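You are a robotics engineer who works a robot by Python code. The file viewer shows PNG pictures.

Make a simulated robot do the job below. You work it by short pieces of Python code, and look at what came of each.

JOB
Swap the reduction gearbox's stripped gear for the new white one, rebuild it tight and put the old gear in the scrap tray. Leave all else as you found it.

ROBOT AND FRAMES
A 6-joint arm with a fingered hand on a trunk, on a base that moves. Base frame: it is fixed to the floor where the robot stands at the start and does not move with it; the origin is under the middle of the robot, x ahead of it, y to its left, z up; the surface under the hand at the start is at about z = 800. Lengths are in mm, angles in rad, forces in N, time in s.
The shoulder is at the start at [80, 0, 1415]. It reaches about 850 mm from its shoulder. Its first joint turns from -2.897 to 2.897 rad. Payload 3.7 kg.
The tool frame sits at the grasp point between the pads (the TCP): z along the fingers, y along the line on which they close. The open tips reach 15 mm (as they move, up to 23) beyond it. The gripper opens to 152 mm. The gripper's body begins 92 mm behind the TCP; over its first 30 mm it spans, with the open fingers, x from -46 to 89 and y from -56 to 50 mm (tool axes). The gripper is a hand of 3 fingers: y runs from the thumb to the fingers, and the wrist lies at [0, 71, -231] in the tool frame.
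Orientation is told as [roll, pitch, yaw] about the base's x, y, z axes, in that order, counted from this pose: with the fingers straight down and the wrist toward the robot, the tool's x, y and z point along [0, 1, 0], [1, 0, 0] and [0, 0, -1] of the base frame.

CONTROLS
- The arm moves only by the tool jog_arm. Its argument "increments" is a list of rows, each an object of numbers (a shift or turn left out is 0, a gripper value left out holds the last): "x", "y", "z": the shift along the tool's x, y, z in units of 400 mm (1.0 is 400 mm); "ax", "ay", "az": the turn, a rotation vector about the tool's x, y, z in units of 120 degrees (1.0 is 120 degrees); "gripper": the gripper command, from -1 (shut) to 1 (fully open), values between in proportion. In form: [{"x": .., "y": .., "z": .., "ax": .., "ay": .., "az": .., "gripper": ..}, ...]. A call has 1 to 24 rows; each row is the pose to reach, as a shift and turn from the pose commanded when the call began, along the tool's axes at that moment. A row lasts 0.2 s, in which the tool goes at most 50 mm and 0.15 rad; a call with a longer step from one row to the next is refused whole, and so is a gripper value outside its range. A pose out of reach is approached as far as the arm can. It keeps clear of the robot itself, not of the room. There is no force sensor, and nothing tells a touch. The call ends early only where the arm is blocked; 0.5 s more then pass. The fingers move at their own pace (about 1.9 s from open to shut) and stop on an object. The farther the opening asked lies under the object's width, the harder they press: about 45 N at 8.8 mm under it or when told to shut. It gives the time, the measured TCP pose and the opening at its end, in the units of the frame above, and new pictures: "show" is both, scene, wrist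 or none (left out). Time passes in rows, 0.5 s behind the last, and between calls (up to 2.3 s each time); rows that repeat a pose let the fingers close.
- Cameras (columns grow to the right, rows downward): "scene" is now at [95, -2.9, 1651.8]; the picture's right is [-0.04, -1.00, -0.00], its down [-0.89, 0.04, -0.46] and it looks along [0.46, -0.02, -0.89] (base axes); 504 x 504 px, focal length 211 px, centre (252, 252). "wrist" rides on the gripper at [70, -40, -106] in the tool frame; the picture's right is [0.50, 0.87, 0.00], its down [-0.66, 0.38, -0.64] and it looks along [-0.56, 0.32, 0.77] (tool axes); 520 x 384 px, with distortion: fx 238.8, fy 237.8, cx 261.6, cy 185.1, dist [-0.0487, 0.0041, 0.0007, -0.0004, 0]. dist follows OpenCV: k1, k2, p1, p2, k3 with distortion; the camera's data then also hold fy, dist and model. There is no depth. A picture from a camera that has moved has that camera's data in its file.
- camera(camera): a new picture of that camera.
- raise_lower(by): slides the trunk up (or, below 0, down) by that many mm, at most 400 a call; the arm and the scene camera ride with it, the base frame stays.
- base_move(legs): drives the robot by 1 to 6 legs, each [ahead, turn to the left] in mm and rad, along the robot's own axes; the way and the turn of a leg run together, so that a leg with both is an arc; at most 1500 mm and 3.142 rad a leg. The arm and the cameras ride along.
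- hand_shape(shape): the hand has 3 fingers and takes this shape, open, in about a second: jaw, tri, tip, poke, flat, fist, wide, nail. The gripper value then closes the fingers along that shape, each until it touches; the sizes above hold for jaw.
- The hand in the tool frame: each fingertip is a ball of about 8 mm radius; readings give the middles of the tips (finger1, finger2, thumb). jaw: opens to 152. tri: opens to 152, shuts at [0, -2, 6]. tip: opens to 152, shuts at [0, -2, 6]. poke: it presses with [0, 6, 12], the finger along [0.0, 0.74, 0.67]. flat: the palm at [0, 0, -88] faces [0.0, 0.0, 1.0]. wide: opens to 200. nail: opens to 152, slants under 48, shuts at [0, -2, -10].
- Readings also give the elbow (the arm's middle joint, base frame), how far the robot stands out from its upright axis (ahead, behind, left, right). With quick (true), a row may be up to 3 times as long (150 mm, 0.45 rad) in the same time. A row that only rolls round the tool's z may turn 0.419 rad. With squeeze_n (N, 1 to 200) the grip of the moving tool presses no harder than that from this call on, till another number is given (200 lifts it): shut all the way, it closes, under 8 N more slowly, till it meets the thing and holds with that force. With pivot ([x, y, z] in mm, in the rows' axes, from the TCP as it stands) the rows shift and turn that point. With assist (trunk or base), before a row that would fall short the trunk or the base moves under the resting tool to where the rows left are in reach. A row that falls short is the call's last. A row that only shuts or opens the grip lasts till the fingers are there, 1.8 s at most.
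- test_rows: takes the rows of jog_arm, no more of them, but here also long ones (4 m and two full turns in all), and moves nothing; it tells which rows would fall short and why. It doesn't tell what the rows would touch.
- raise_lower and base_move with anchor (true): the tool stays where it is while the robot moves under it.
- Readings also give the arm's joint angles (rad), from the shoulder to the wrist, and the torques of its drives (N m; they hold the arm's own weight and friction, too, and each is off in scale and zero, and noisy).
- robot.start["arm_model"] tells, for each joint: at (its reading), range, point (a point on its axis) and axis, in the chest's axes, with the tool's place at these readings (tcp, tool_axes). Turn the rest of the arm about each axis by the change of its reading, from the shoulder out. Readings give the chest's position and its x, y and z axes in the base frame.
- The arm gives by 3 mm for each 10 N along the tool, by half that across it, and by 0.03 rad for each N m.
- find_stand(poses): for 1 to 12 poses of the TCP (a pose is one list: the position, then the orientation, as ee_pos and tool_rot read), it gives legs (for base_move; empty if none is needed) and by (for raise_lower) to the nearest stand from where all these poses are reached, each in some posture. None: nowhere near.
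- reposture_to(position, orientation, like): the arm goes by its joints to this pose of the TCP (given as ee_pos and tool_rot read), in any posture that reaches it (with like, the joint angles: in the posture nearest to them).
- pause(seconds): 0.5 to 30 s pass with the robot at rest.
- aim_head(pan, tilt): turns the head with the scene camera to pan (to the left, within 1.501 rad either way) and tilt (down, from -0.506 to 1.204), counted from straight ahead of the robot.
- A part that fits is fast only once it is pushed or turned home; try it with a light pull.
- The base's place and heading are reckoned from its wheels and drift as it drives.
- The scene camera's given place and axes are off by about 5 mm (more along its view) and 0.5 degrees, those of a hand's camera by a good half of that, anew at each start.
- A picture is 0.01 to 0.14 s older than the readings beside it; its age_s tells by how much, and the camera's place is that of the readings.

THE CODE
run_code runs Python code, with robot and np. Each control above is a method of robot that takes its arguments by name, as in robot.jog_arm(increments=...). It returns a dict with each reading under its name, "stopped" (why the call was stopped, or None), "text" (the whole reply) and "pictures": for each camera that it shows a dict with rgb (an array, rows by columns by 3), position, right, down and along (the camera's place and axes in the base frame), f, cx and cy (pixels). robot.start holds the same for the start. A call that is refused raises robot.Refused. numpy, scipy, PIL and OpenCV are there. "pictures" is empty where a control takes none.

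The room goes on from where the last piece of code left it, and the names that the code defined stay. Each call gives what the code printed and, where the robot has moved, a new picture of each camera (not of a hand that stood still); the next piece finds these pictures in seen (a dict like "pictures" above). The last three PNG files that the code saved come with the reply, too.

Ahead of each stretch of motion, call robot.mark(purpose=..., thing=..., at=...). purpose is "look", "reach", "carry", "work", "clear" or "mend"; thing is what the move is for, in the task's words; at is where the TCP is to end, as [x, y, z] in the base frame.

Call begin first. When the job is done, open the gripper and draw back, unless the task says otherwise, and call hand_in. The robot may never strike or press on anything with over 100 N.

Request:
begin()

```text
The code runs in /workdir/runs/start0.
time_s: 0.0
ee_pos: [422.4, -425.6, 1056.7]
tool_rot: [-0.001, 0.0, -0.001]
finger_gap: 151.5
shape: jaw
fingertips: [[72.9, 42.5, 6.0], [-73.2, 42.1, 6.2], [-0.1, -84.0, 5.9]]
joint angles: [0.799, 1.222, 0.0, 0.311, -0.532, -2.002, -0.909]
joint torques: [0.55, 17.66, 0.98, 4.48, -0.36, -0.4, 0.03]
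elbow: [311.6, -237.5, 1329.8]
trunk travel left (down, up): [-775.0, 65.0]
robot x, y, heading: [-2.3, -5.0, 0.001]
stands out: [555.0, 268.0, 304.0, 511.0]
chest position: [-0.8, -0.4, 1414.7]
chest axes: [[1.0, 0.0, 0.0], [0.0, 1.0, 0.0002], [0.0, -0.0002, 1.0]]
head pan, tilt: [-0.04, 1.094]
at 0 s; pictures: scene, wrist
```

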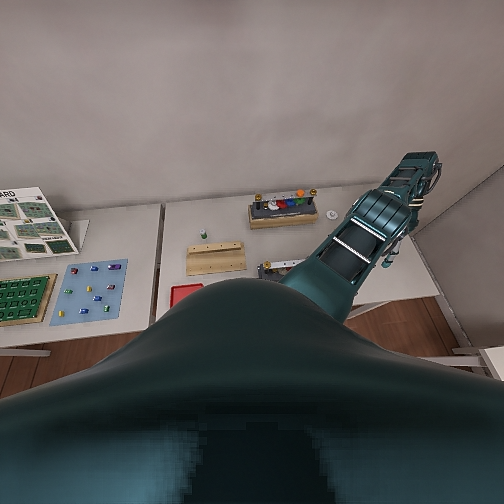

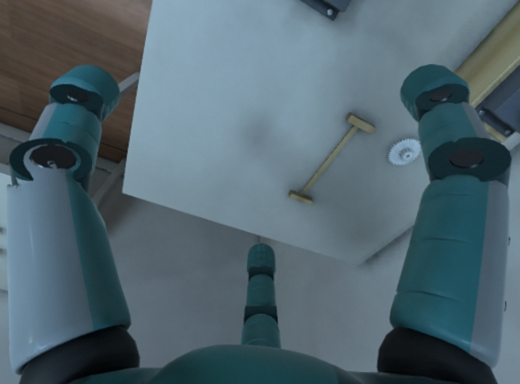

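```python
from PIL import Image
import cv2
print(robot.start.keys())
for k,v in robot.start.items():
    if k!='pictures': print(k, v)
for k,p in robot.start['pictures'].items():
    print(k,{a:b for a,b in p.items() if a!='rgb'})
def save(p,name,box=None,s=3):
    im=Image.fromarray(p['rgb'] if isinstance(p,dict) else p)
    if box: im=im.crop(box)
    im=im.resize((int(im.width*s),int(im.height*s)),Image.BICUBIC)
    im.save(name)
save(robot.start['pictures']['scene'],'a.png',(150,150,450,330),5)
save(robot.start['pictures']['wrist'],'b.png',None,2.5)
print([m for m in dir(robot) if not m.startswith('_')])
```

```text
dict_keys(['stopped', 'text', 'time_s', 'ee_pos', 'tool_rot', 'finger_gap', 'shape', 'fingertips', 'joint angles', 'joint torques', 'elbow', 'trunk travel left (down, up)', 'robot x, y, heading', 'stands out', 'chest position', 'chest axes', 'head pan, tilt', 'pictures', 'arm_model'])
stopped None
text time_s: 0.0
ee_pos: [422.4, -425.6, 1056.7]
tool_rot: [-0.001, 0.0, -0.001]
finger_gap: 151.5
shape: jaw
fingertips: [[72.9, 42.5, 6.0], [-73.2, 42.1, 6.2], [-0.1, -84.0, 5.9]]
joint angles: [0.799, 1.222, 0.0, 0.311, -0.532, -2.002, -0.909]
joint torques: [0.55, 17.66, 0.98, 4.48, -0.36, -0.4, 0.03]
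elbow: [311.6, -237.5, 1329.8]
trunk travel left (down, up): [-775.0, 65.0]
robot x, y, heading: [-2.3, -5.0, 0.001]
stands out: [555.0, 268.0, 304.0, 511.0]
chest position: [-0.8, -0.4, 1414.7]
chest axes: [[1.0, 0.0, 0.0], [0.0, 1.0, 0.0002], [0.0, -0.0002, 1.0]]
head pan, tilt: [-0.04, 1.094]
time_s 0.0
ee_pos [422.4, -425.6, 1056.7]
tool_rot [-0.001, 0.0, -0.001]
finger_gap 151.5
shape jaw
fingertips [[72.9, 42.5, 6.0], [-73.2, 42.1, 6.2], [-0.1, -84.0, 5.9]]
joint angles [0.799, 1.222, 0.0, 0.311, -0.532, -2.002, -0.909]
joint torques [0.55, 17.66, 0.98, 4.48, -0.36, -0.4, 0.03]
elbow [311.6, -237.5, 1329.8]
trunk travel left (down, up) [-775.0, 65.0]
robot x, y, heading [-2.3, -5.0, 0.001]
stands out [555.0, 268.0, 304.0, 511.0]
chest position [-0.8, -0.4, 1414.7]
chest axes [[1.0, 0.0, 0.0], [0.0, 1.0, 0.0002], [0.0, -0.0002, 1.0]]
head pan, tilt [-0.04, 1.094]
arm_model {'at': [0.80023, 1.22225, 0.0, 0.31015, -0.5325, -2.00207, -0.90949], 'range': [[-2.86234, 2.86234], [-1.15192, 2.16421], [0.0, 0.0], [0.03491, 2.56563], [-2.86234, 2.86234], [-2.00713, 0.95993], [-3.00197, 3.00197]], 'point': [[80.0, 0.2, 98.3], [80.0, 0.2, 0.1], [147.0, -68.8, -34.9], [311.8, -238.5, -83.5], [369.1, -297.6, -121.7], [493.0, -425.2, -128.5], [448.0, -425.2, -182.1]], 'axis': [[0.0, -0.0002, -1.0], [-0.7175, -0.6966, 0.0001], [0.0, 0.0, 0.0], [-0.7175, -0.6966, 0.0001], [0.6961, -0.717, -0.0381], [-0.6046, -0.614, 0.5075], [-0.6427, -0.0003, -0.7661]], 'slides': [False, False, False, False, False, False, False], 'tcp': [422.3, -425.3, -359.1], 'tool_axes': [[-0.0001, 1.0, -0.0003], [1.0, 0.0001, 0.0001], [0.0001, -0.0003, -1.0]]}
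scene {'position': array([  95. ,   -2.9, 1651.8]), 'right': array([-4.080e-02, -9.992e-01, -2.000e-04]), 'down': array([-0.8882,  0.0363, -0.458 ]), 'along': array([ 0.4577, -0.0185, -0.8889]), 'f': 211.2, 'cx': 252.0, 'cy': 252.0, 'age_s': 0.045}
wrist {'position': array([ 381.9, -355.1, 1162.2]), 'right': array([ 8.655e-01,  5.008e-01, -1.000e-04]), 'down': array([ 0.3836, -0.6628,  0.643 ]), 'along': array([ 0.322 , -0.5565, -0.7659]), 'f': 238.8, 'cx': 261.6, 'cy': 185.1, 'fy': 237.8, 'dist': array([-0.0487,  0.0041,  0.0007, -0.0004,  0.    ]), 'model': 'radial', 'age_s': 0.035}
['Refused', 'start']
at 0 s; pictures: a.png, b.png
```

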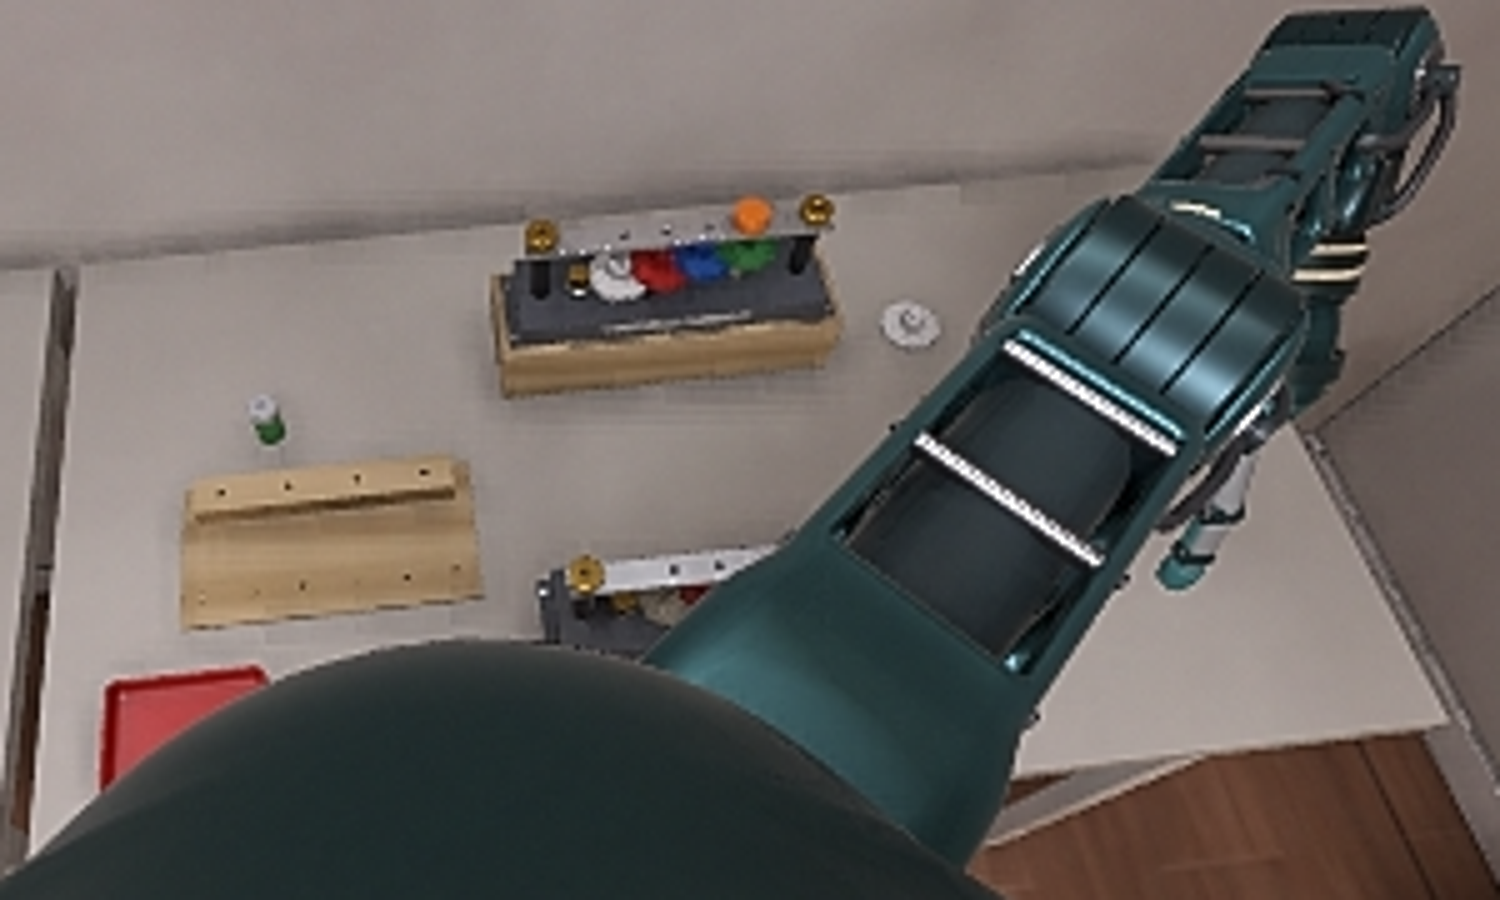

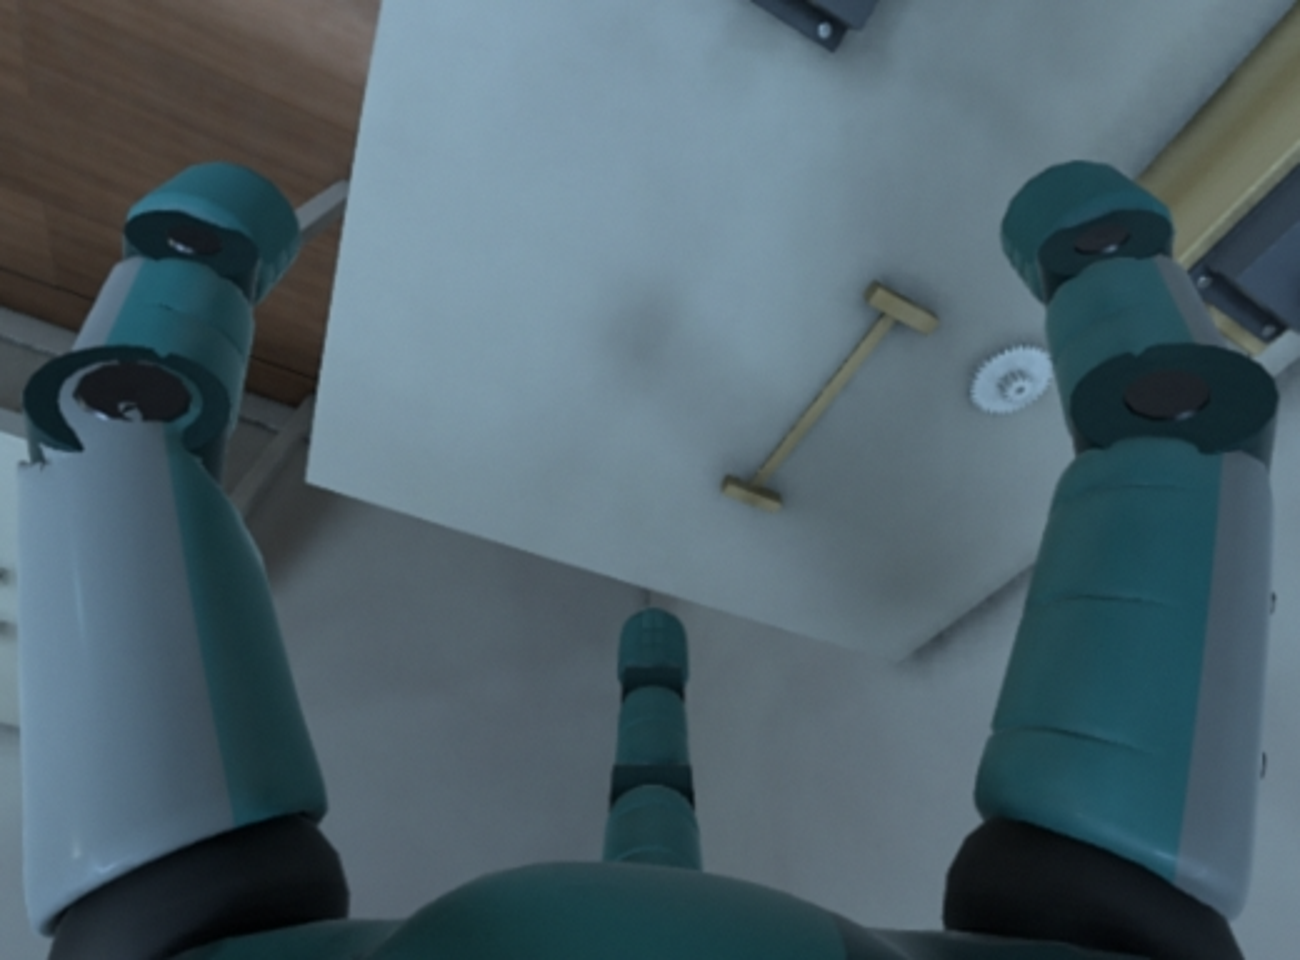

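```python
from scipy.spatial.transform import Rotation as Rot
def proj(p,P):
    P=np.atleast_2d(np.array(P,float))-p['position']
    x=P@p['right'];y=P@p['down'];z=P@p['along']
    x=x/z;y=y/z
    if 'dist' in p:
        k1,k2,p1,p2,k3=p['dist'];r2=x*x+y*y
        f=1+k1*r2+k2*r2*r2+k3*r2**3
        x,y=x*f+2*p1*x*y+p2*(r2+2*x*x), y*f+p1*(r2+2*y*y)+2*p2*x*y
    return np.stack([p['cx']+p['f']*x,p['cy']+p.get('fy',p['f'])*y],-1)
def ray(p,uv):
    u,v=uv
    x=(u-p['cx'])/p['f'];y=(v-p['cy'])/p.get('fy',p['f'])
    if 'dist' in p:
        K=np.eye(3)
        x,y=cv2.undistortPoints(np.array([[[x,y]]],float),K,np.array(p['dist'],float))[0,0]
    d=x*p['right']+y*p['down']+p['along']
    return d/np.linalg.norm(d)
def back(p,uv,z):
    d=ray(p,uv);return p['position']+d*(z-p['position'][2])/d[2]
def tri(obs):
    A=np.zeros((3,3));b=np.zeros(3)
    for p,uv in obs:
        d=ray(p,uv);M=np.eye(3)-np.outer(d,d);A+=M;b+=M@p['position']
    X=np.linalg.solve(A,b)
    return X,[np.round(proj(p,X)[0]-uv,1) for p,uv in obs]
def ortho(p,z,x0,x1,y0,y1,s,name=None,grid=50):
    # picture: up=+x, left=+y
    xs=np.arange(x1,x0,-1/s);ys=np.arange(y1,y0,-1/s)
    X,Y=np.meshgrid(xs,ys,indexing='ij')
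    P=np.stack([X,Y,np.full_like(X,z)],-1).reshape(-1,3)
    uv=proj(p,P)
    bad=((P-p['position'])@p['along'])<=1
    uv[bad]=-100
    uv=uv.reshape(X.shape+(2,)).astype(np.float32)
    im=cv2.remap(np.ascontiguousarray(p['rgb']),uv[...,0],uv[...,1],cv2.INTER_CUBIC)
    if grid:
        for x in np.arange(np.ceil(x0/grid)*grid,x1,grid):
            r=int((x1-x)*s);cv2.line(im,(0,r),(12,r),(255,255,0),1);cv2.putText(im,str(int(x)),(14,r+4),0,0.4,(255,255,0),1)
            for y in np.arange(np.ceil(y0/grid)*grid,y1,grid):
                cv2.circle(im,(int((y1-y)*s),r),1,(255,255,0),-1)
        for y in np.arange(np.ceil(y0/grid)*grid,y1,grid):
            c=int((y1-y)*s);cv2.line(im,(c,0),(c,12),(255,255,0),1);cv2.putText(im,str(int(y)),(c-12,24),0,0.4,(255,255,0),1)
    if name: Image.fromarray(im).save(name)
    return im
S0=robot.start['pictures']['scene'];W0=robot.start['pictures']['wrist']
ortho(S0,800,200,850,-750,450,1.2,'a.png');
ortho(W0,800,200,850,-750,450,1.2,'b.png');
```

```text
at 0 s; pictures: a.png, b.png
```

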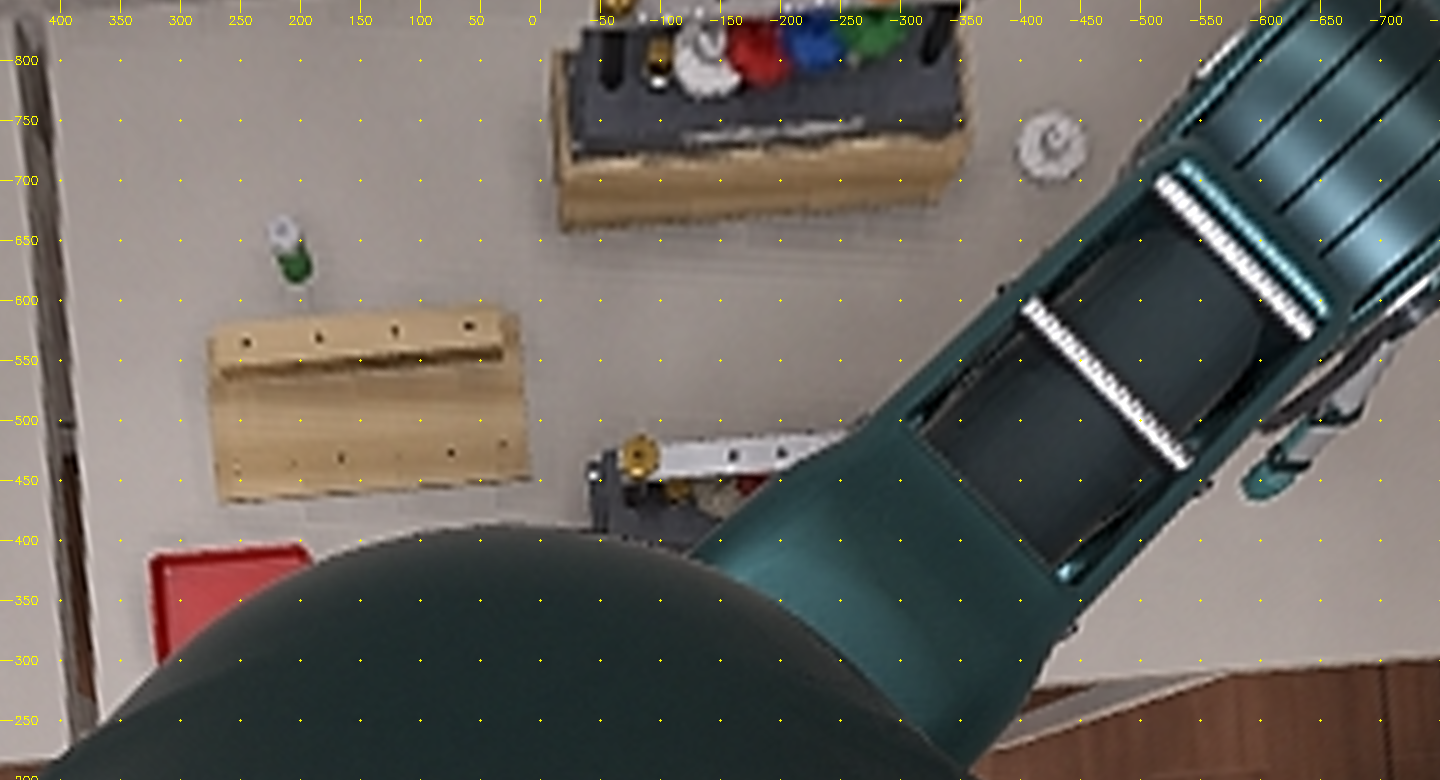

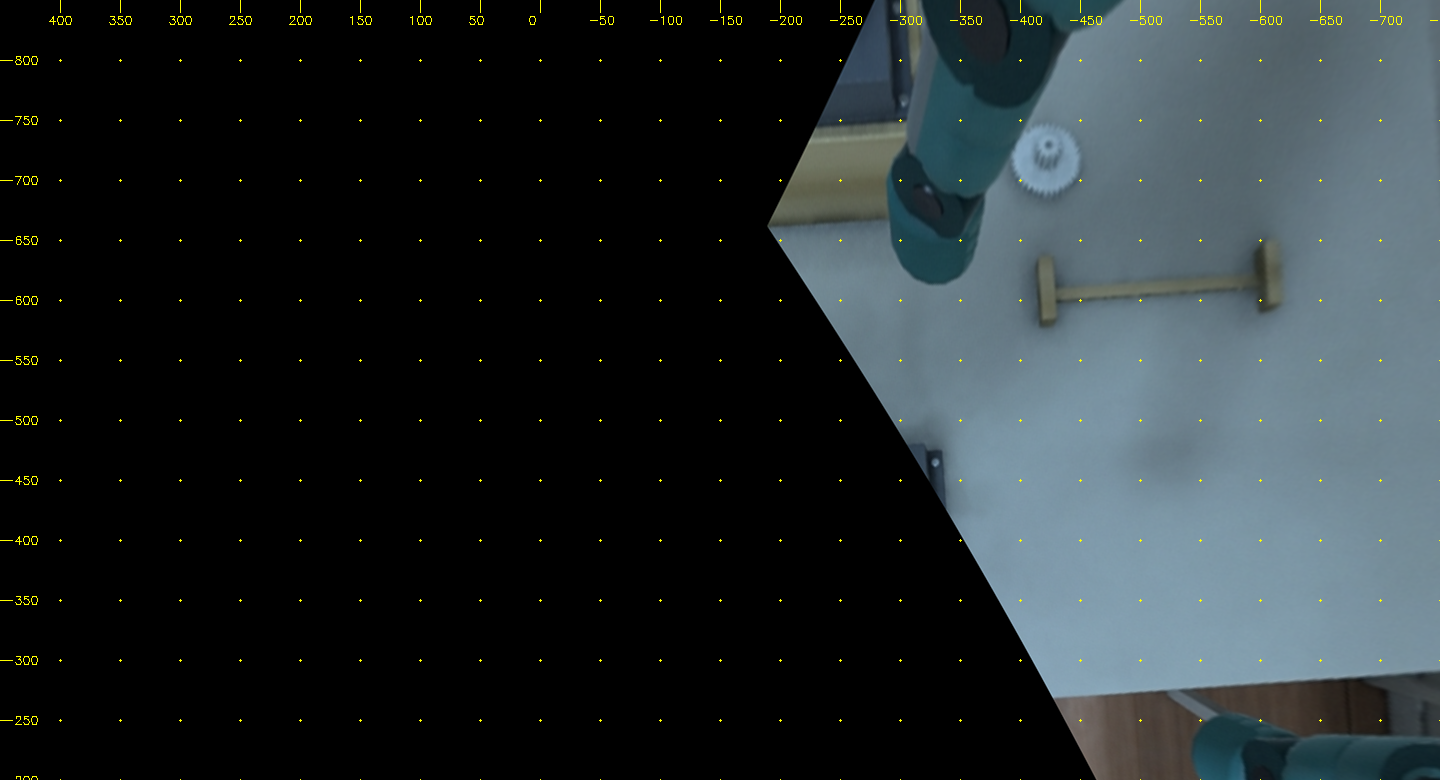

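```python
AM=robot.start['arm_model']
Q0=np.array(AM['at']);PT=np.array(AM['point']);AX=np.array(AM['axis']);RNG=np.array(AM['range'])
T0=np.array(AM['tcp']);R0m=np.array(AM['tool_axes']).T
R0=np.array([[0,1,0],[1,0,0],[0,0,-1.]]).T
def Rof(rpy): return Rot.from_euler('xyz',rpy).as_matrix()@R0
def rpyof(R): return Rot.from_matrix(R@R0.T).as_euler('xyz')
J=[0,1,3,4,5,6]
def fk(q,full=False):
    R=np.eye(3);t=np.zeros(3);pts=[];axs=[]
    for i in J:
        a=AX[i]/np.linalg.norm(AX[i])
        pts.append(R@PT[i]+t);axs.append(R@a)
        Ri=Rot.from_rotvec(a*(q[i]-Q0[i])).as_matrix()
        t=t+R@(PT[i]-Ri@PT[i]);R=R@Ri
    if full: return R@T0+t,R@R0m,np.array(pts),np.array(axs)
    return R@T0+t,R@R0m
def ik(P,R,q,chest,it=60,lim=True):
    q=np.array(q,float);P=np.array(P,float)-chest
    for _ in range(it):
        p,r,pts,axs=fk(q,True)
        e=np.r_[(P-p)/300,Rot.from_matrix(R@r.T).as_rotvec()]
        if np.linalg.norm(e)<1e-4:break
        Jm=np.r_[np.cross(axs,p-pts).T/300,axs.T]
        d=Jm.T@np.linalg.solve(Jm@Jm.T+1e-4*np.eye(6),e)
        d*=min(1,0.4/np.abs(d).max())
        q[J]+=d
        if lim:q=np.clip(q,RNG[:,0],RNG[:,1])
    return q,np.linalg.norm(e)
np.set_printoptions(suppress=True,precision=2,linewidth=170)
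def yawscan(P,cz,cx=0,cy=0,show=False):
    ch=np.array([cx,cy,cz]);out={}
    q0,e=ik(P,Rof([0,0,np.pi]),[0,0.8,0,1.2,0,-0.5,0],ch)
    if e>1e-3: return None
    res=[]
    for sg in(-1,1):
        q=q0.copy();last=0
        for d in np.arange(0,6.3,0.1):
            qn,e=ik(P,Rof([0,0,np.pi+sg*d]),q,ch)
            if e>1e-3 or np.abs(qn-q).max()>0.8:break
            q=qn;last=d
            if show and round(d*10)%5==0: print(round(sg*d,1),q)
        res.append(sg*last)
    return np.round(res,1),q0
for cz in(1415,1350,1300,1250,1200,1150):
    for P in([430,-80,890],[440,-310,890],[720,-420,815],[500,150,830],[330,250,850]):
        print(cz,P,yawscan(P,cz))
```

```text
1415 [430, -80, 890] None
1415 [440, -310, 890] None
1415 [720, -420, 815] None
1415 [500, 150, 830] (array([-1.9,  0.2]), array([-0.41,  0.25,  0.  ,  1.33, -0.32, -0.95, -2.63]))
1415 [330, 250, 850] (array([-1.2,  0.6]), array([-0.95,  0.03,  0.  ,  1.7 , -0.57, -1.32, -2.16]))
1350 [430, -80, 890] None
1350 [440, -310, 890] None
1350 [720, -420, 815] None
1350 [500, 150, 830] (array([-1.8,  0.2]), array([-0.41,  0.25,  0.  ,  1.58, -0.28, -1.18, -2.72]))
1350 [330, 250, 850] (array([-0.8,  0.6]), array([-0.95,  0.05,  0.  ,  1.92, -0.55, -1.52, -2.29]))
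1300 [430, -80, 890] None
1300 [440, -310, 890] None
1300 [720, -420, 815] None
1300 [500, 150, 830] (array([-1.4,  0.2]), array([-0.41,  0.28,  0.  ,  1.73, -0.26, -1.36, -2.77]))
1300 [330, 250, 850] (array([-0.6,  0.6]), array([-0.95,  0.1 ,  0.  ,  2.06, -0.55, -1.69, -2.39]))
1250 [430, -80, 890] None
1250 [440, -310, 890] None
1250 [720, -420, 815] None
1250 [500, 150, 830] (array([-1.1,  0.1]), array([-0.41,  0.34,  0.  ,  1.84, -0.26, -1.53, -2.81]))
1250 [330, 250, 850] (array([-0.3,  0.6]), array([-0.95,  0.18,  0.  ,  2.17, -0.57, -1.85, -2.5 ]))
1200 [430, -80, 890] None
1200 [440, -310, 890] None
1200 [720, -420, 815] None
1200 [500, 150, 830] (array([-0.9,  0.1]), array([-0.41,  0.41,  0.  ,  1.94, -0.26, -1.69, -2.86]))
1200 [330, 250, 850] None
1150 [430, -80, 890] None
1150 [440, -310, 890] None
1150 [720, -420, 815] None
1150 [500, 150, 830] (array([-0.6,  0.1]), array([-0.41,  0.51,  0.  ,  2.  , -0.27, -1.85, -2.9 ]))
1150 [330, 250, 850] None
at 0 s; pictures: none, as the robot has not moved
```

```python
def yawscan(P,cz,cx=0,cy=0,show=False,y0s=(0,0.8,-0.8,1.6,-1.6,2.4,-2.4)):
    ch=np.array([cx,cy,cz]);outs=[]
    for y0 in y0s:
        if any(a<=y0<=b for a,b in outs):continue
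        az=np.arctan2(P[1]-cy,P[0]-cx-80)
        q0,e=ik(P,Rof([0,0,y0]),[-az,0.6,0,1.0,0,-1.5,np.clip(y0-az,-2.5,2.5)*SG],ch)
        if e>1e-3: continue
        res=[]
        for sg in(-1,1):
            q=q0.copy();last=0
            for d in np.arange(0,6.3,0.1):
                qn,e=ik(P,Rof([0,0,y0+sg*d]),q,ch)
                if e>1e-3 or np.abs(qn-q).max()>0.8:break
                q=qn;last=d
                if show and round(d*10)%4==0: print(round(y0+sg*d,1),q)
            res.append(round(y0+sg*last,1))
        outs.append(res)
    return outs
SG=-1
for cz in(1480,1415,1350,1300,1250):
    for P in([430,-80,890],[440,-310,890],[720,-420,815],[610,-510,830],[500,150,830],[330,250,850]):
        print(cz,P,yawscan(P,cz))
yawscan([430,-80,890],1415,show=True)
```

```text
1480 [430, -80, 890] [[np.float64(0.7), np.float64(2.8)], [np.float64(-3.2), np.float64(-1.2)]]
1480 [440, -310, 890] [[np.float64(0.8), np.float64(2.3)], [np.float64(-3.7), np.float64(-2.2)]]
1480 [720, -420, 815] []
1480 [610, -510, 830] []
1480 [500, 150, 830] [[np.float64(-2.7), np.float64(-1.5)], [np.float64(2.1), np.float64(3.4)]]
1480 [330, 250, 850] [[np.float64(-2.2), np.float64(3.8)]]
1415 [430, -80, 890] [[np.float64(1.2), np.float64(2.8)], [np.float64(-3.2), np.float64(-1.6)]]
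1415 [440, -310, 890] [[np.float64(0.0), np.float64(2.3)], [np.float64(-3.7), np.float64(-1.5)]]
1415 [720, -420, 815] []
1415 [610, -510, 830] []
1415 [500, 150, 830] [[np.float64(-2.7), np.float64(-0.6)], [np.float64(1.3), np.float64(3.3)]]
1415 [330, 250, 850] [[np.float64(-2.2), np.float64(-0.4)], [np.float64(2.0), np.float64(3.8)]]
1350 [430, -80, 890] [[np.float64(1.5), np.float64(2.7)], [np.float64(-3.2), np.float64(-1.9)]]
1350 [440, -310, 890] [[np.float64(0.6), np.float64(2.3)], [np.float64(-3.7), np.float64(-2.0)]]
1350 [720, -420, 815] []
1350 [610, -510, 830] []
1350 [500, 150, 830] [[np.float64(-2.6), np.float64(-0.7)], [np.float64(1.4), np.float64(3.3)]]
1350 [330, 250, 850] [[np.float64(-2.2), np.float64(-0.8)], [np.float64(2.3), np.float64(3.8)]]
1300 [430, -80, 890] [[np.float64(1.7), np.float64(2.7)], [np.float64(-3.2), np.float64(-2.2)]]
1300 [440, -310, 890] [[np.float64(0.9), np.float64(2.2)], [np.float64(-3.7), np.float64(-2.3)]]
1300 [720, -420, 815] []
1300 [610, -510, 830] []
1300 [500, 150, 830] [[np.float64(-2.6), np.float64(-1.1)], [np.float64(1.8), np.float64(3.3)]]
1300 [330, 250, 850] [[np.float64(-2.2), np.float64(-1.0)]]
1250 [430, -80, 890] [[np.float64(2.1), np.float64(2.7)]]
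1250 [440, -310, 890] [[np.float64(1.1), np.float64(2.2)]]
1250 [720, -420, 815] []
1250 [610, -510, 830] []
1250 [500, 150, 830] [[np.float64(-2.6), np.float64(-1.3)], [np.float64(2.0), np.float64(3.3)]]
1250 [330, 250, 850] [[np.float64(-2.1), np.float64(-1.2)]]
1.6 [ 0.03  0.15  0.    1.69 -0.71 -1.75 -1.79]
1.2 [ 0.04  0.23  0.    1.58 -0.72 -1.97 -1.48]
1.6 [ 0.03  0.15  0.    1.69 -0.71 -1.75 -1.79]
2.0 [ 0.05  0.08  0.    1.79 -0.61 -1.51 -2.13]
2.4 [ 0.11  0.01  0.    1.87 -0.4  -1.31 -2.52]
2.8 [ 0.2  -0.02  0.    1.9  -0.1  -1.19 -2.99]
-1.6 [ 0.41  0.24  0.    1.57  0.72 -2.    1.44]
-2.0 [ 0.42  0.16  0.    1.68  0.72 -1.77  1.75]
-2.4 [ 0.41  0.08  0.    1.78  0.63 -1.54  2.08]
-2.8 [ 0.35  0.02  0.    1.86  0.44 -1.33  2.46]
-3.2 [ 0.27 -0.02  0.    1.9   0.14 -1.2   2.93]
-1.6 [ 0.41  0.24  0.    1.57  0.72 -2.    1.44]
at 0 s; pictures: none, as the robot has not moved
```

```python
def ik_an(P,R,chest,head=0.0):
    # all postures via seeds
    Rh=Rot.from_euler('z',-head).as_matrix()
    Pl=Rh@(np.array(P,float)-chest);Rl=Rh@R
    W=Pl+Rl@np.array([0,70.7,-230.6])
    az=np.arctan2(W[1],W[0]-80)
    d=np.linalg.norm(W-np.array([80,0,0]))
    return az,d
import time
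for h in (400,450,500,550,590,630,670):
    s=''
    for r in (300,350,400,450,500,550,600):
        o=yawscan([80+r,0,1415-h],1415,y0s=(0,1.6,2.6))
        s+=f'{r}:'+','.join(f'{a}..{b}' for a,b in o).ljust(22)
    print(h,s)
```

```text
400 300:2.2..2.9              350:2.0..2.9              400:1.9..2.9              450:1.7..2.9              500:1.5..2.9              550:1.2..3.0              600:1.9..3.0              
450 300:1.9..3.0              350:1.8..3.0              400:1.7..3.0              450:1.5..3.0              500:1.2..3.0              550:1.4..3.0              600:2.2..3.0              
500 300:1.6..3.0              350:1.5..3.0              400:1.4..3.0              450:1.2..3.0              500:1.0..3.0              550:1.8..3.0              600:2.6..3.0              
550 300:1.4..3.0              350:1.3..3.0              400:1.1..3.0              450:0.4..3.0              500:1.5..3.0              550:2.2..3.0              600:                      
590 300:1.1..3.0              350:1.0..3.0              400:-3.0..3.0             450:1.1..3.0              500:1.8..3.0              550:                      600:                      
630 300:0.8..3.0              350:-3.0..3.0             400:0.7..3.0              450:1.6..3.0              500:2.3..3.0              550:                      600:                      
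670 300:-3.0..3.0             350:0.3..3.0              400:1.4..3.0              450:2.1..3.0              500:                      550:                      600:
at 0 s; pictures: none, as the robot has not moved
```

```python
ST={'r':robot.start,'g':1.0}
LOG=[]
def upd(r):
    if 'ee_pos' in r: ST['r']=r
    return r
def cur():
    r=ST['r'];return np.array(r['ee_pos'],float),Rof(r['tool_rot'])
def brief(r):
    print('t',r['time_s'],'pos',r['ee_pos'],'rot',r['tool_rot'],'gap',r.get('finger_gap'),'stop',r['stopped'])
    print('  q',r['joint angles'],'tq',r['joint torques'],'chest',r['chest position'])
def mkrow(P0,Rs,P,R,g=None):
    d=Rs.T@(np.array(P,float)-P0)/400;a=Rot.from_matrix(Rs.T@R).as_rotvec()/np.radians(120)
    row=dict(x=float(d[0]),y=float(d[1]),z=float(d[2]),ax=float(a[0]),ay=float(a[1]),az=float(a[2]))
    if g is not None: row['gripper']=float(np.clip(g,-1,1))
    return row
def path(wps,v=40,w=0.13,start=None,ease=True,rnd=0):
    """wps: list of (P,rpy or R,g[,v]); returns list of poses (P,R,g), steps within v mm / w rad"""
    P,R=start if start else cur();g=ST['g'];out=[]
    for k,wp in enumerate(wps):
        P1=np.array(wp[0],float);R1=np.array(wp[1],float)
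        if R1.shape==(3,):R1=Rof(R1)
        g1=wp[2] if len(wp)>2 and wp[2] is not None else g
        vv=wp[3] if len(wp)>3 else v
        rv=Rot.from_matrix(R.T@R1).as_rotvec()
        n=max(1,int(np.ceil(max(np.linalg.norm(P1-P)/vv,np.linalg.norm(rv)/w)-1e-6)))
        for i in range(1,n+1):
            s=i/n
            out.append((P+(P1-P)*s,R@Rot.from_rotvec(rv*s).as_matrix(),g+(g1-g)*s))
        P,R,g=P1,R1,g1
    return out
def rows_of(poses,base=None):
    P0,Rs=base if base else cur()
    return [mkrow(P0,Rs,*p) for p in poses]
def chk(poses,verbose=False):
    r=ST['r'];q=np.array(r['joint angles']);ch=np.array(r['chest position']);Rc=np.array(r['chest axes']).T
    bad=[];mx=0
    for i,(P,R,g) in enumerate(poses):
        qn,e=ik(Rc.T@(P-ch),Rc.T@R,q,np.zeros(3))
        mx=max(mx,np.abs(qn-q).max());q=qn
        if e>2e-3:bad.append(i)
        if verbose:print(i,P,rpyof(R),q,round(e,4))
    return bad,round(mx,2),q
def run(poses,show='both',base=None,**kw):
    r=None;base=base if base else cur()
    for i in range(0,len(poses),24):
        ch=poses[i:i+24]
        last=i+24>=len(poses)
        if last and show: kw['show']=show
        r=upd(robot.jog_arm(increments=rows_of(ch,base),**kw))
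        ST['g']=ch[-1][2];base=(ch[-1][0],ch[-1][1]);ST['cmd']=base
        if r['stopped']: break
    brief(r);LOG.append(r);return r
ps=path([([400,-260,1010],[0,0,1.57],1.0)])
print(len(ps),chk(ps,True))
print(robot.test_rows(increments=rows_of(ps))['text'])
```

```text
0 [ 420.68 -412.86 1053.11] [-0.    0.    0.12] [ 0.77  1.05  0.    0.69 -0.63 -2.01 -1.13] 0.1487
1 [ 418.95 -400.12 1049.52] [-0.    0.    0.24] [ 0.75  0.95  0.    0.89 -0.7  -2.01 -1.29] 0.1716
2 [ 417.23 -387.38 1045.92] [-0.    0.    0.36] [ 0.73  0.88  0.    1.04 -0.74 -2.01 -1.43] 0.1622
3 [ 415.51 -374.65 1042.33] [-0.    0.    0.48] [ 0.71  0.81  0.    1.16 -0.77 -2.01 -1.56] 0.1364
4 [ 413.78 -361.91 1038.74] [-0.   0.   0.6] [ 0.69  0.74  0.    1.28 -0.79 -2.01 -1.67] 0.1012
5 [ 412.06 -349.17 1035.15] [-0.    0.    0.72] [ 0.66  0.68  0.    1.38 -0.8  -2.01 -1.78] 0.0604
6 [ 410.34 -336.43 1031.55] [-0.    0.    0.84] [ 0.64  0.63  0.    1.47 -0.79 -2.01 -1.88] 0.0165
7 [ 408.62 -323.69 1027.96] [-0.    0.    0.97] [ 0.62  0.58  0.    1.56 -0.78 -1.98 -1.97] 0.0
8 [ 406.89 -310.95 1024.37] [-0.    0.    1.09] [ 0.6   0.53  0.    1.64 -0.76 -1.95 -2.06] 0.0
9 [ 405.17 -298.22 1020.78] [-0.    0.    1.21] [ 0.58  0.48  0.    1.72 -0.73 -1.91 -2.14] 0.0
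10 [ 403.45 -285.48 1017.18] [-0.    0.    1.33] [ 0.57  0.43  0.    1.79 -0.69 -1.87 -2.22] 0.0
11 [ 401.72 -272.74 1013.59] [-0.    0.    1.45] [ 0.55  0.38  0.    1.85 -0.65 -1.83 -2.3 ] 0.0
12 [ 400. -260. 1010.] [0.   0.   1.57] [ 0.53  0.34  0.    1.91 -0.6  -1.8  -2.38] 0.0
13 ([0, 1, 2, 3, 4, 5, 6], np.float64(0.38), array([ 0.53,  0.34,  0.  ,  1.91, -0.6 , -1.8 , -2.38]))
would fall short: row 1, 2, 3, 4, 5, 6, 7, 8, 9, 10, 11, 12, 13 (row 1: joint 5 at its end (1 is at the shoulder); short by 12.0 mm and 0.105 rad; another posture of the arm reaches the last pose; with assist the robot looks for a place from which the rows are in reach)
fingertips at the last pose, as now bent (base frame): [[327.0, -218.0, 1003.0], [473.0, -218.0, 1003.0], [400.0, -344.0, 1003.0]]
at 0 s; pictures: scene, wrist
```

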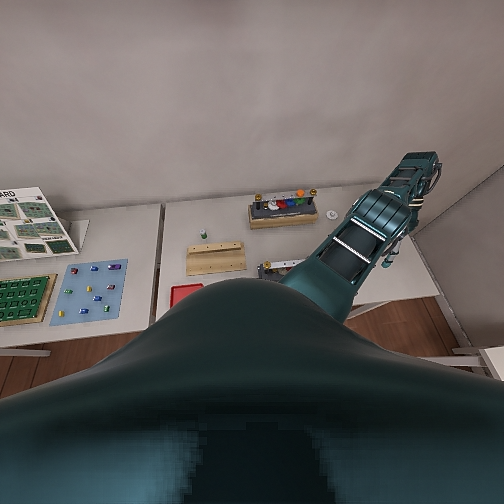

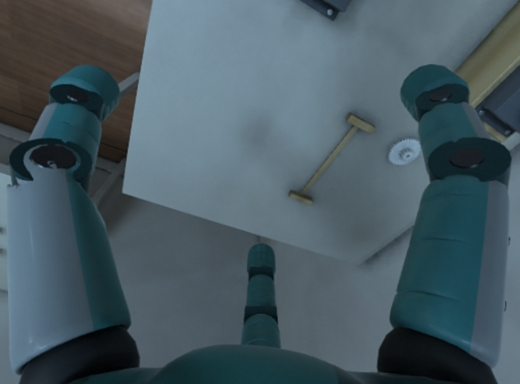

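```python
def chest():
    r=ST['r'];return np.array(r['chest position'],float),np.array(r['chest axes'],float).T
def wik(P,R,q):
    ch,Rc=chest();return ik(Rc.T@(np.array(P,float)-ch),Rc.T@R,q,np.zeros(3),it=150)
def wfk(q):
    ch,Rc=chest();p,r=fk(q);return ch+Rc@p,Rc@r
def resample(dense,v,w):
    d=[0]
    for a,b in zip(dense[:-1],dense[1:]):
        d.append(d[-1]+max(np.linalg.norm(b[0]-a[0])/v,Rot.from_matrix(a[1].T@b[1]).magnitude()/w,1e-9))
    d=np.array(d);n=max(1,int(np.ceil(d[-1])))
    return [dense[min(len(dense)-1,int(np.searchsorted(d,d[-1]*i/n-1e-9)))] for i in range(1,n+1)]
def jpath(P1,R1,g1=None,v=42,w=0.13,start=None,q=None,seed=None,lift=0,g0=None):
    P0,Rs=start if start else cur();R1=np.array(R1,float);P1=np.array(P1,float)
    if R1.shape==(3,):R1=Rof(R1)
    g0=ST['g'] if g0 is None else g0;g1=g0 if g1 is None else g1
    qa,e0=wik(P0,Rs,ST['r']['joint angles'] if q is None else q)
    qb,e1=wik(P1,R1,qa if seed is None else seed)
    if e1>2e-3: print('jpath: target unreachable',e1,qb)
    pa,ra=wfk(qa);dense=[]
    for s in np.linspace(0,1,301):
        p,r=wfk(qa+(qb-qa)*s)
        p=p+(P0-pa)*(1-s)+np.array([0,0,lift*np.sin(np.pi*s)])
        r=Rot.from_rotvec(Rot.from_matrix(Rs@ra.T).as_rotvec()*(1-s)).as_matrix()@r
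        dense.append((p,r,g0+(g1-g0)*s))
    dense[-1]=(P1,R1,g1)
    return resample(dense,v,w)
ps=jpath([390,-260,1010],[0,0,1.57])
print(len(ps),chk(ps,True))
print(robot.test_rows(increments=rows_of(ps))['text'])
```

```text
0 [ 437.55 -417.91 1045.4 ] [ 0.02 -0.04  0.11] [ 0.78  1.17  0.    0.41 -0.53 -1.98 -1.01] 0.0001
1 [ 449.72 -408.34 1035.4 ] [ 0.02 -0.08  0.23] [ 0.76  1.1   0.    0.54 -0.54 -1.96 -1.13] 0.0
2 [ 458.84 -397.18 1026.66] [ 0.03 -0.11  0.35] [ 0.74  1.02  0.    0.66 -0.55 -1.95 -1.24] 0.0
3 [ 464.83 -384.71 1019.13] [ 0.02 -0.14  0.48] [ 0.72  0.95  0.    0.79 -0.55 -1.93 -1.36] 0.0
4 [ 467.7  -371.24 1012.8 ] [ 0.02 -0.15  0.6 ] [ 0.7   0.88  0.    0.92 -0.56 -1.92 -1.47] 0.0001
5 [ 467.5  -357.08 1007.67] [ 0.01 -0.16  0.73] [ 0.68  0.81  0.    1.05 -0.56 -1.9  -1.59] 0.0001
6 [ 464.31 -342.51 1003.76] [-0.01 -0.16  0.85] [ 0.66  0.74  0.    1.17 -0.57 -1.89 -1.7 ] 0.0
7 [ 458.25 -327.82 1001.12] [-0.02 -0.15  0.98] [ 0.64  0.67  0.    1.3  -0.57 -1.88 -1.82] 0.0
8 [ 449.47 -313.26  999.8 ] [-0.02 -0.14  1.1 ] [ 0.62  0.6   0.    1.43 -0.58 -1.86 -1.93] 0.0
9 [ 438.14 -299.06  999.9 ] [-0.03 -0.11  1.22] [ 0.61  0.53  0.    1.56 -0.58 -1.85 -2.05] 0.0
10 [ 424.45 -285.43 1001.52] [-0.02 -0.08  1.34] [ 0.59  0.46  0.    1.68 -0.59 -1.83 -2.16] 0.0
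11 [ 407.88 -271.99 1004.94] [-0.02 -0.04  1.46] [ 0.57  0.39  0.    1.82 -0.59 -1.82 -2.28] 0.0
12 [ 390. -260. 1010.] [0.   0.   1.57] [ 0.55  0.32  0.    1.94 -0.6  -1.8  -2.4 ] 0.0
13 ([], np.float64(0.13), array([ 0.55,  0.32,  0.  ,  1.94, -0.6 , -1.8 , -2.4 ]))
every row is in reach
fingertips at the last pose, as now bent (base frame): [[317.0, -218.0, 1003.0], [463.0, -218.0, 1003.0], [390.0, -344.0, 1003.0]]
at 0 s; pictures: scene, wrist
```

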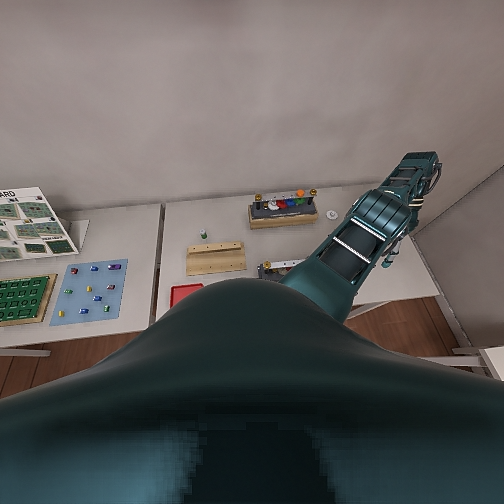

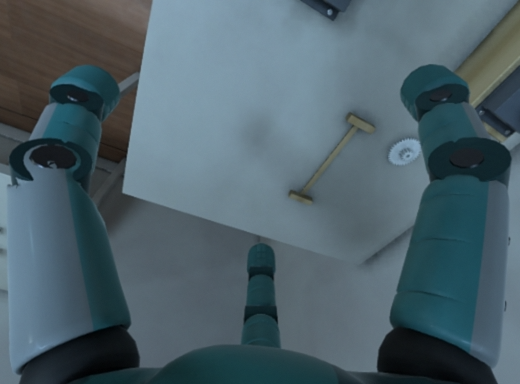

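```python
robot.mark(purpose='reach',thing='reduction gearbox',at=[390,-260,1010])
V={}
r=run(ps[:8]);V['a']=r['pictures']
r=run(ps[8:]);V['b']=r['pictures']
save(V['a']['wrist'],'a.png',None,2.5);save(V['b']['wrist'],'b.png',None,2.5)
save(V['b']['scene'],'c.png',(150,150,450,330),5)
```

```text
t 2.1 pos [457.6, -327.8, 999.6] rot [-0.014, -0.149, 0.984] gap 151.5 stop None
  q [0.644, 0.667, 0.0, 1.307, -0.578, -1.871, -1.826] tq [0.54, 14.67, 1.58, 4.74, -0.36, 0.17, 0.07] chest [-0.9, 0.1, 1414.7]
t 3.8 pos [391.6, -259.0, 1009.0] rot [-0.002, -0.002, 1.563] gap 151.5 stop None
  q [0.546, 0.318, 0.0, 1.944, -0.6, -1.808, -2.393] tq [0.85, 9.85, 1.32, 4.36, -0.27, 0.37, 0.08] chest [-0.3, -0.8, 1414.7]
at 4 s; pictures: scene, wrist, a.png, b.png, c.png
```

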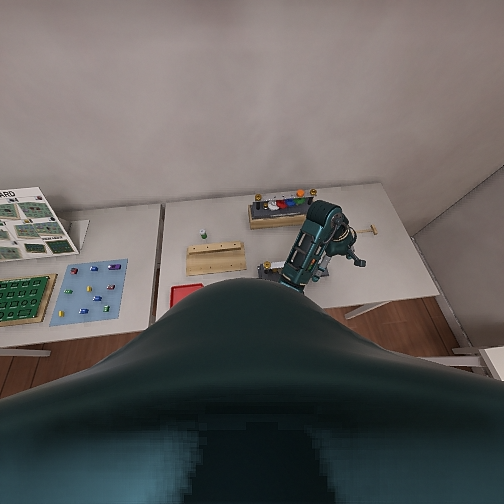

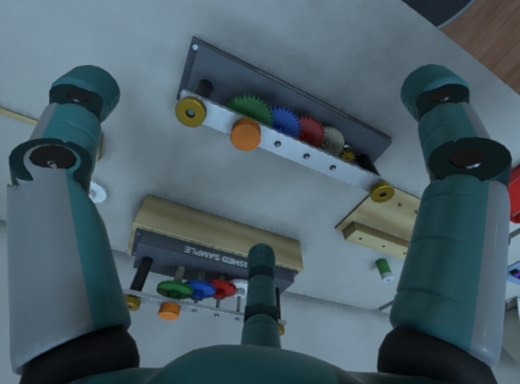

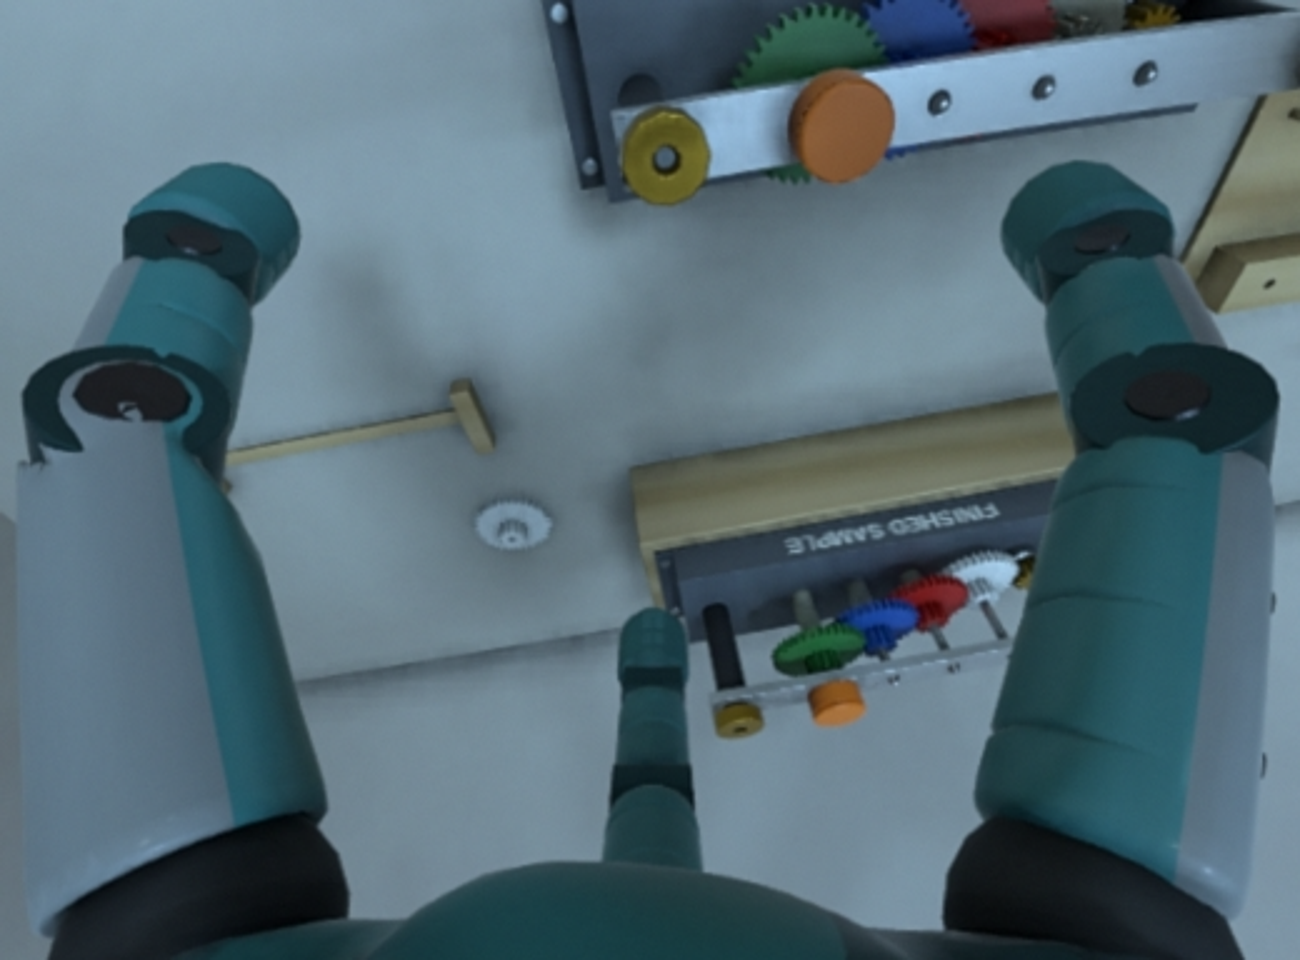

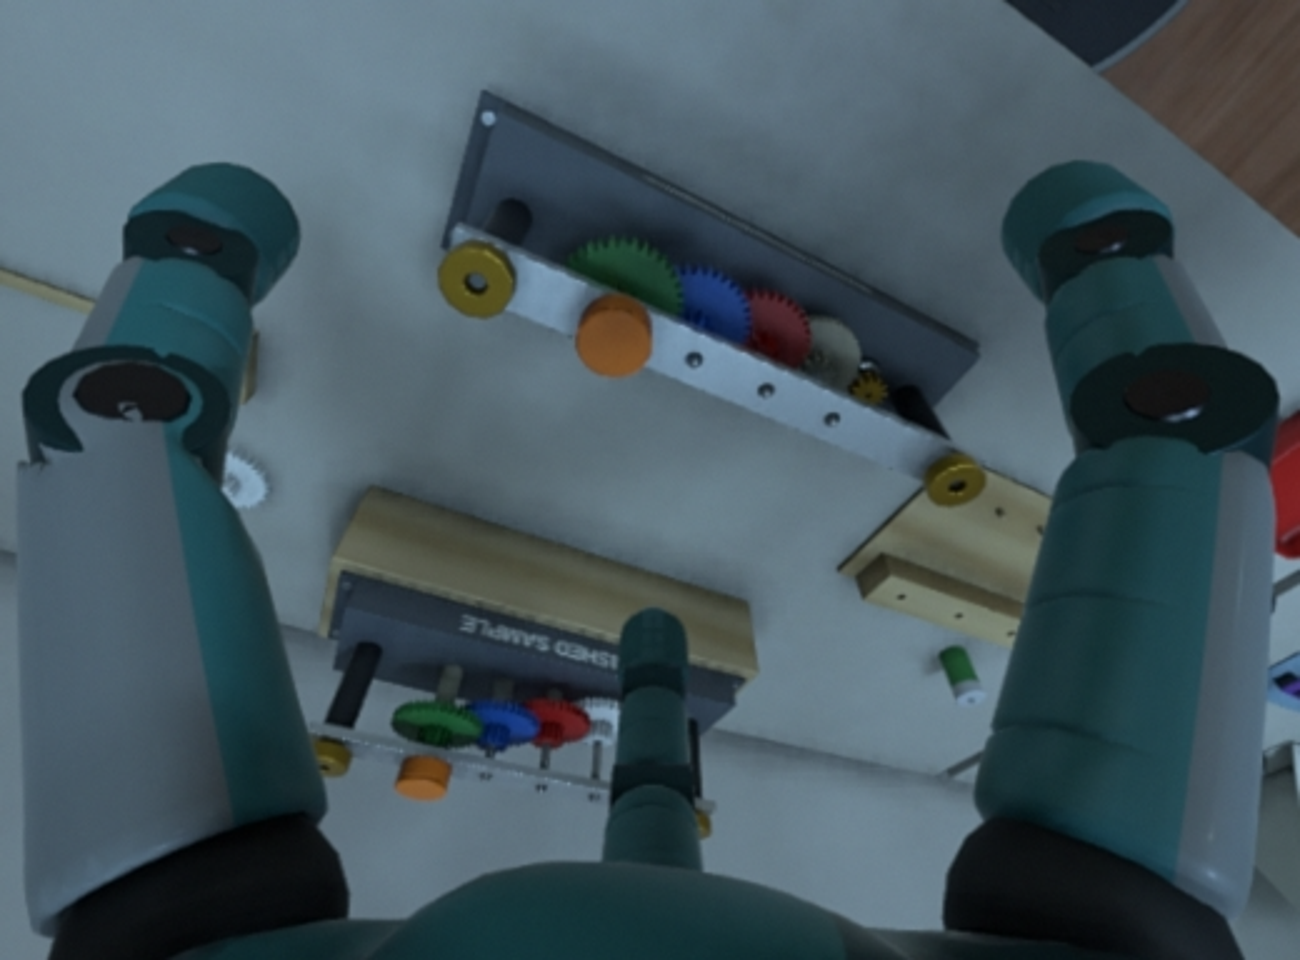

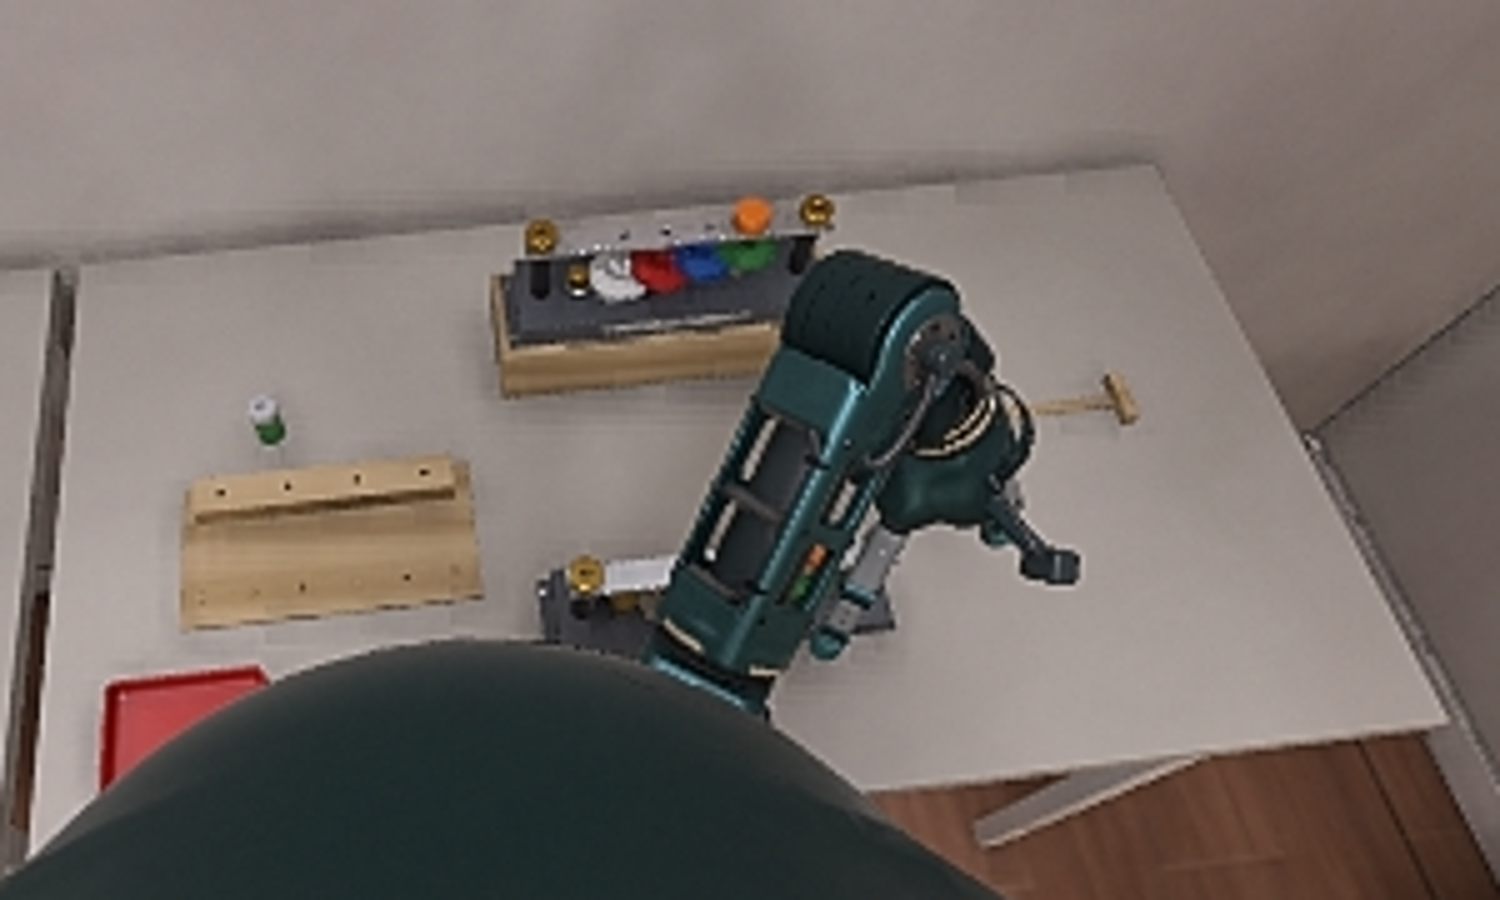

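```python
def zoom(p,name,box,s=6,rot=False,tick=10,gain=None):
    a=p['rgb'] if isinstance(p,dict) else p
    x0,y0,x1,y1=[int(b) for b in box]
    M=np.array([[1/s,0,x0+0.5/s-0.5],[0,1/s,y0+0.5/s-0.5]])
    im=cv2.warpAffine(np.ascontiguousarray(a),M,(int((x1-x0)*s),int((y1-y0)*s)),flags=cv2.INTER_CUBIC|cv2.WARP_INVERSE_MAP)
    if gain: im=np.clip(im.astype(float)*gain,0,255).astype(np.uint8)
    if tick:
        for u in range((x0//tick+1)*tick,x1,tick):
            c=int((u-x0+0.5)*s);cv2.line(im,(c,0),(c,8),(255,255,0),1);cv2.putText(im,str(u),(c-12,20),0,0.38,(255,255,0),1)
        for v in range((y0//tick+1)*tick,y1,tick):
            c=int((v-y0+0.5)*s);cv2.line(im,(0,c),(8,c),(255,255,0),1);cv2.putText(im,str(v),(10,c+4),0,0.38,(255,255,0),1)
    if rot: im=im[::-1,::-1].copy()
    if name: Image.fromarray(im).save(name)
    return im
zoom(V['a']['wrist'],'a.png',(270,195,430,310),9,rot=True,tick=0,gain=1.4)
zoom(V['b']['wrist'],'b.png',(165,25,405,215),6,gain=1.4)
zoom(V['a']['wrist'],'c.png',(210,0,520,130),5,gain=1.4);
```

```text
at 4 s; pictures: a.png, b.png, c.png
```

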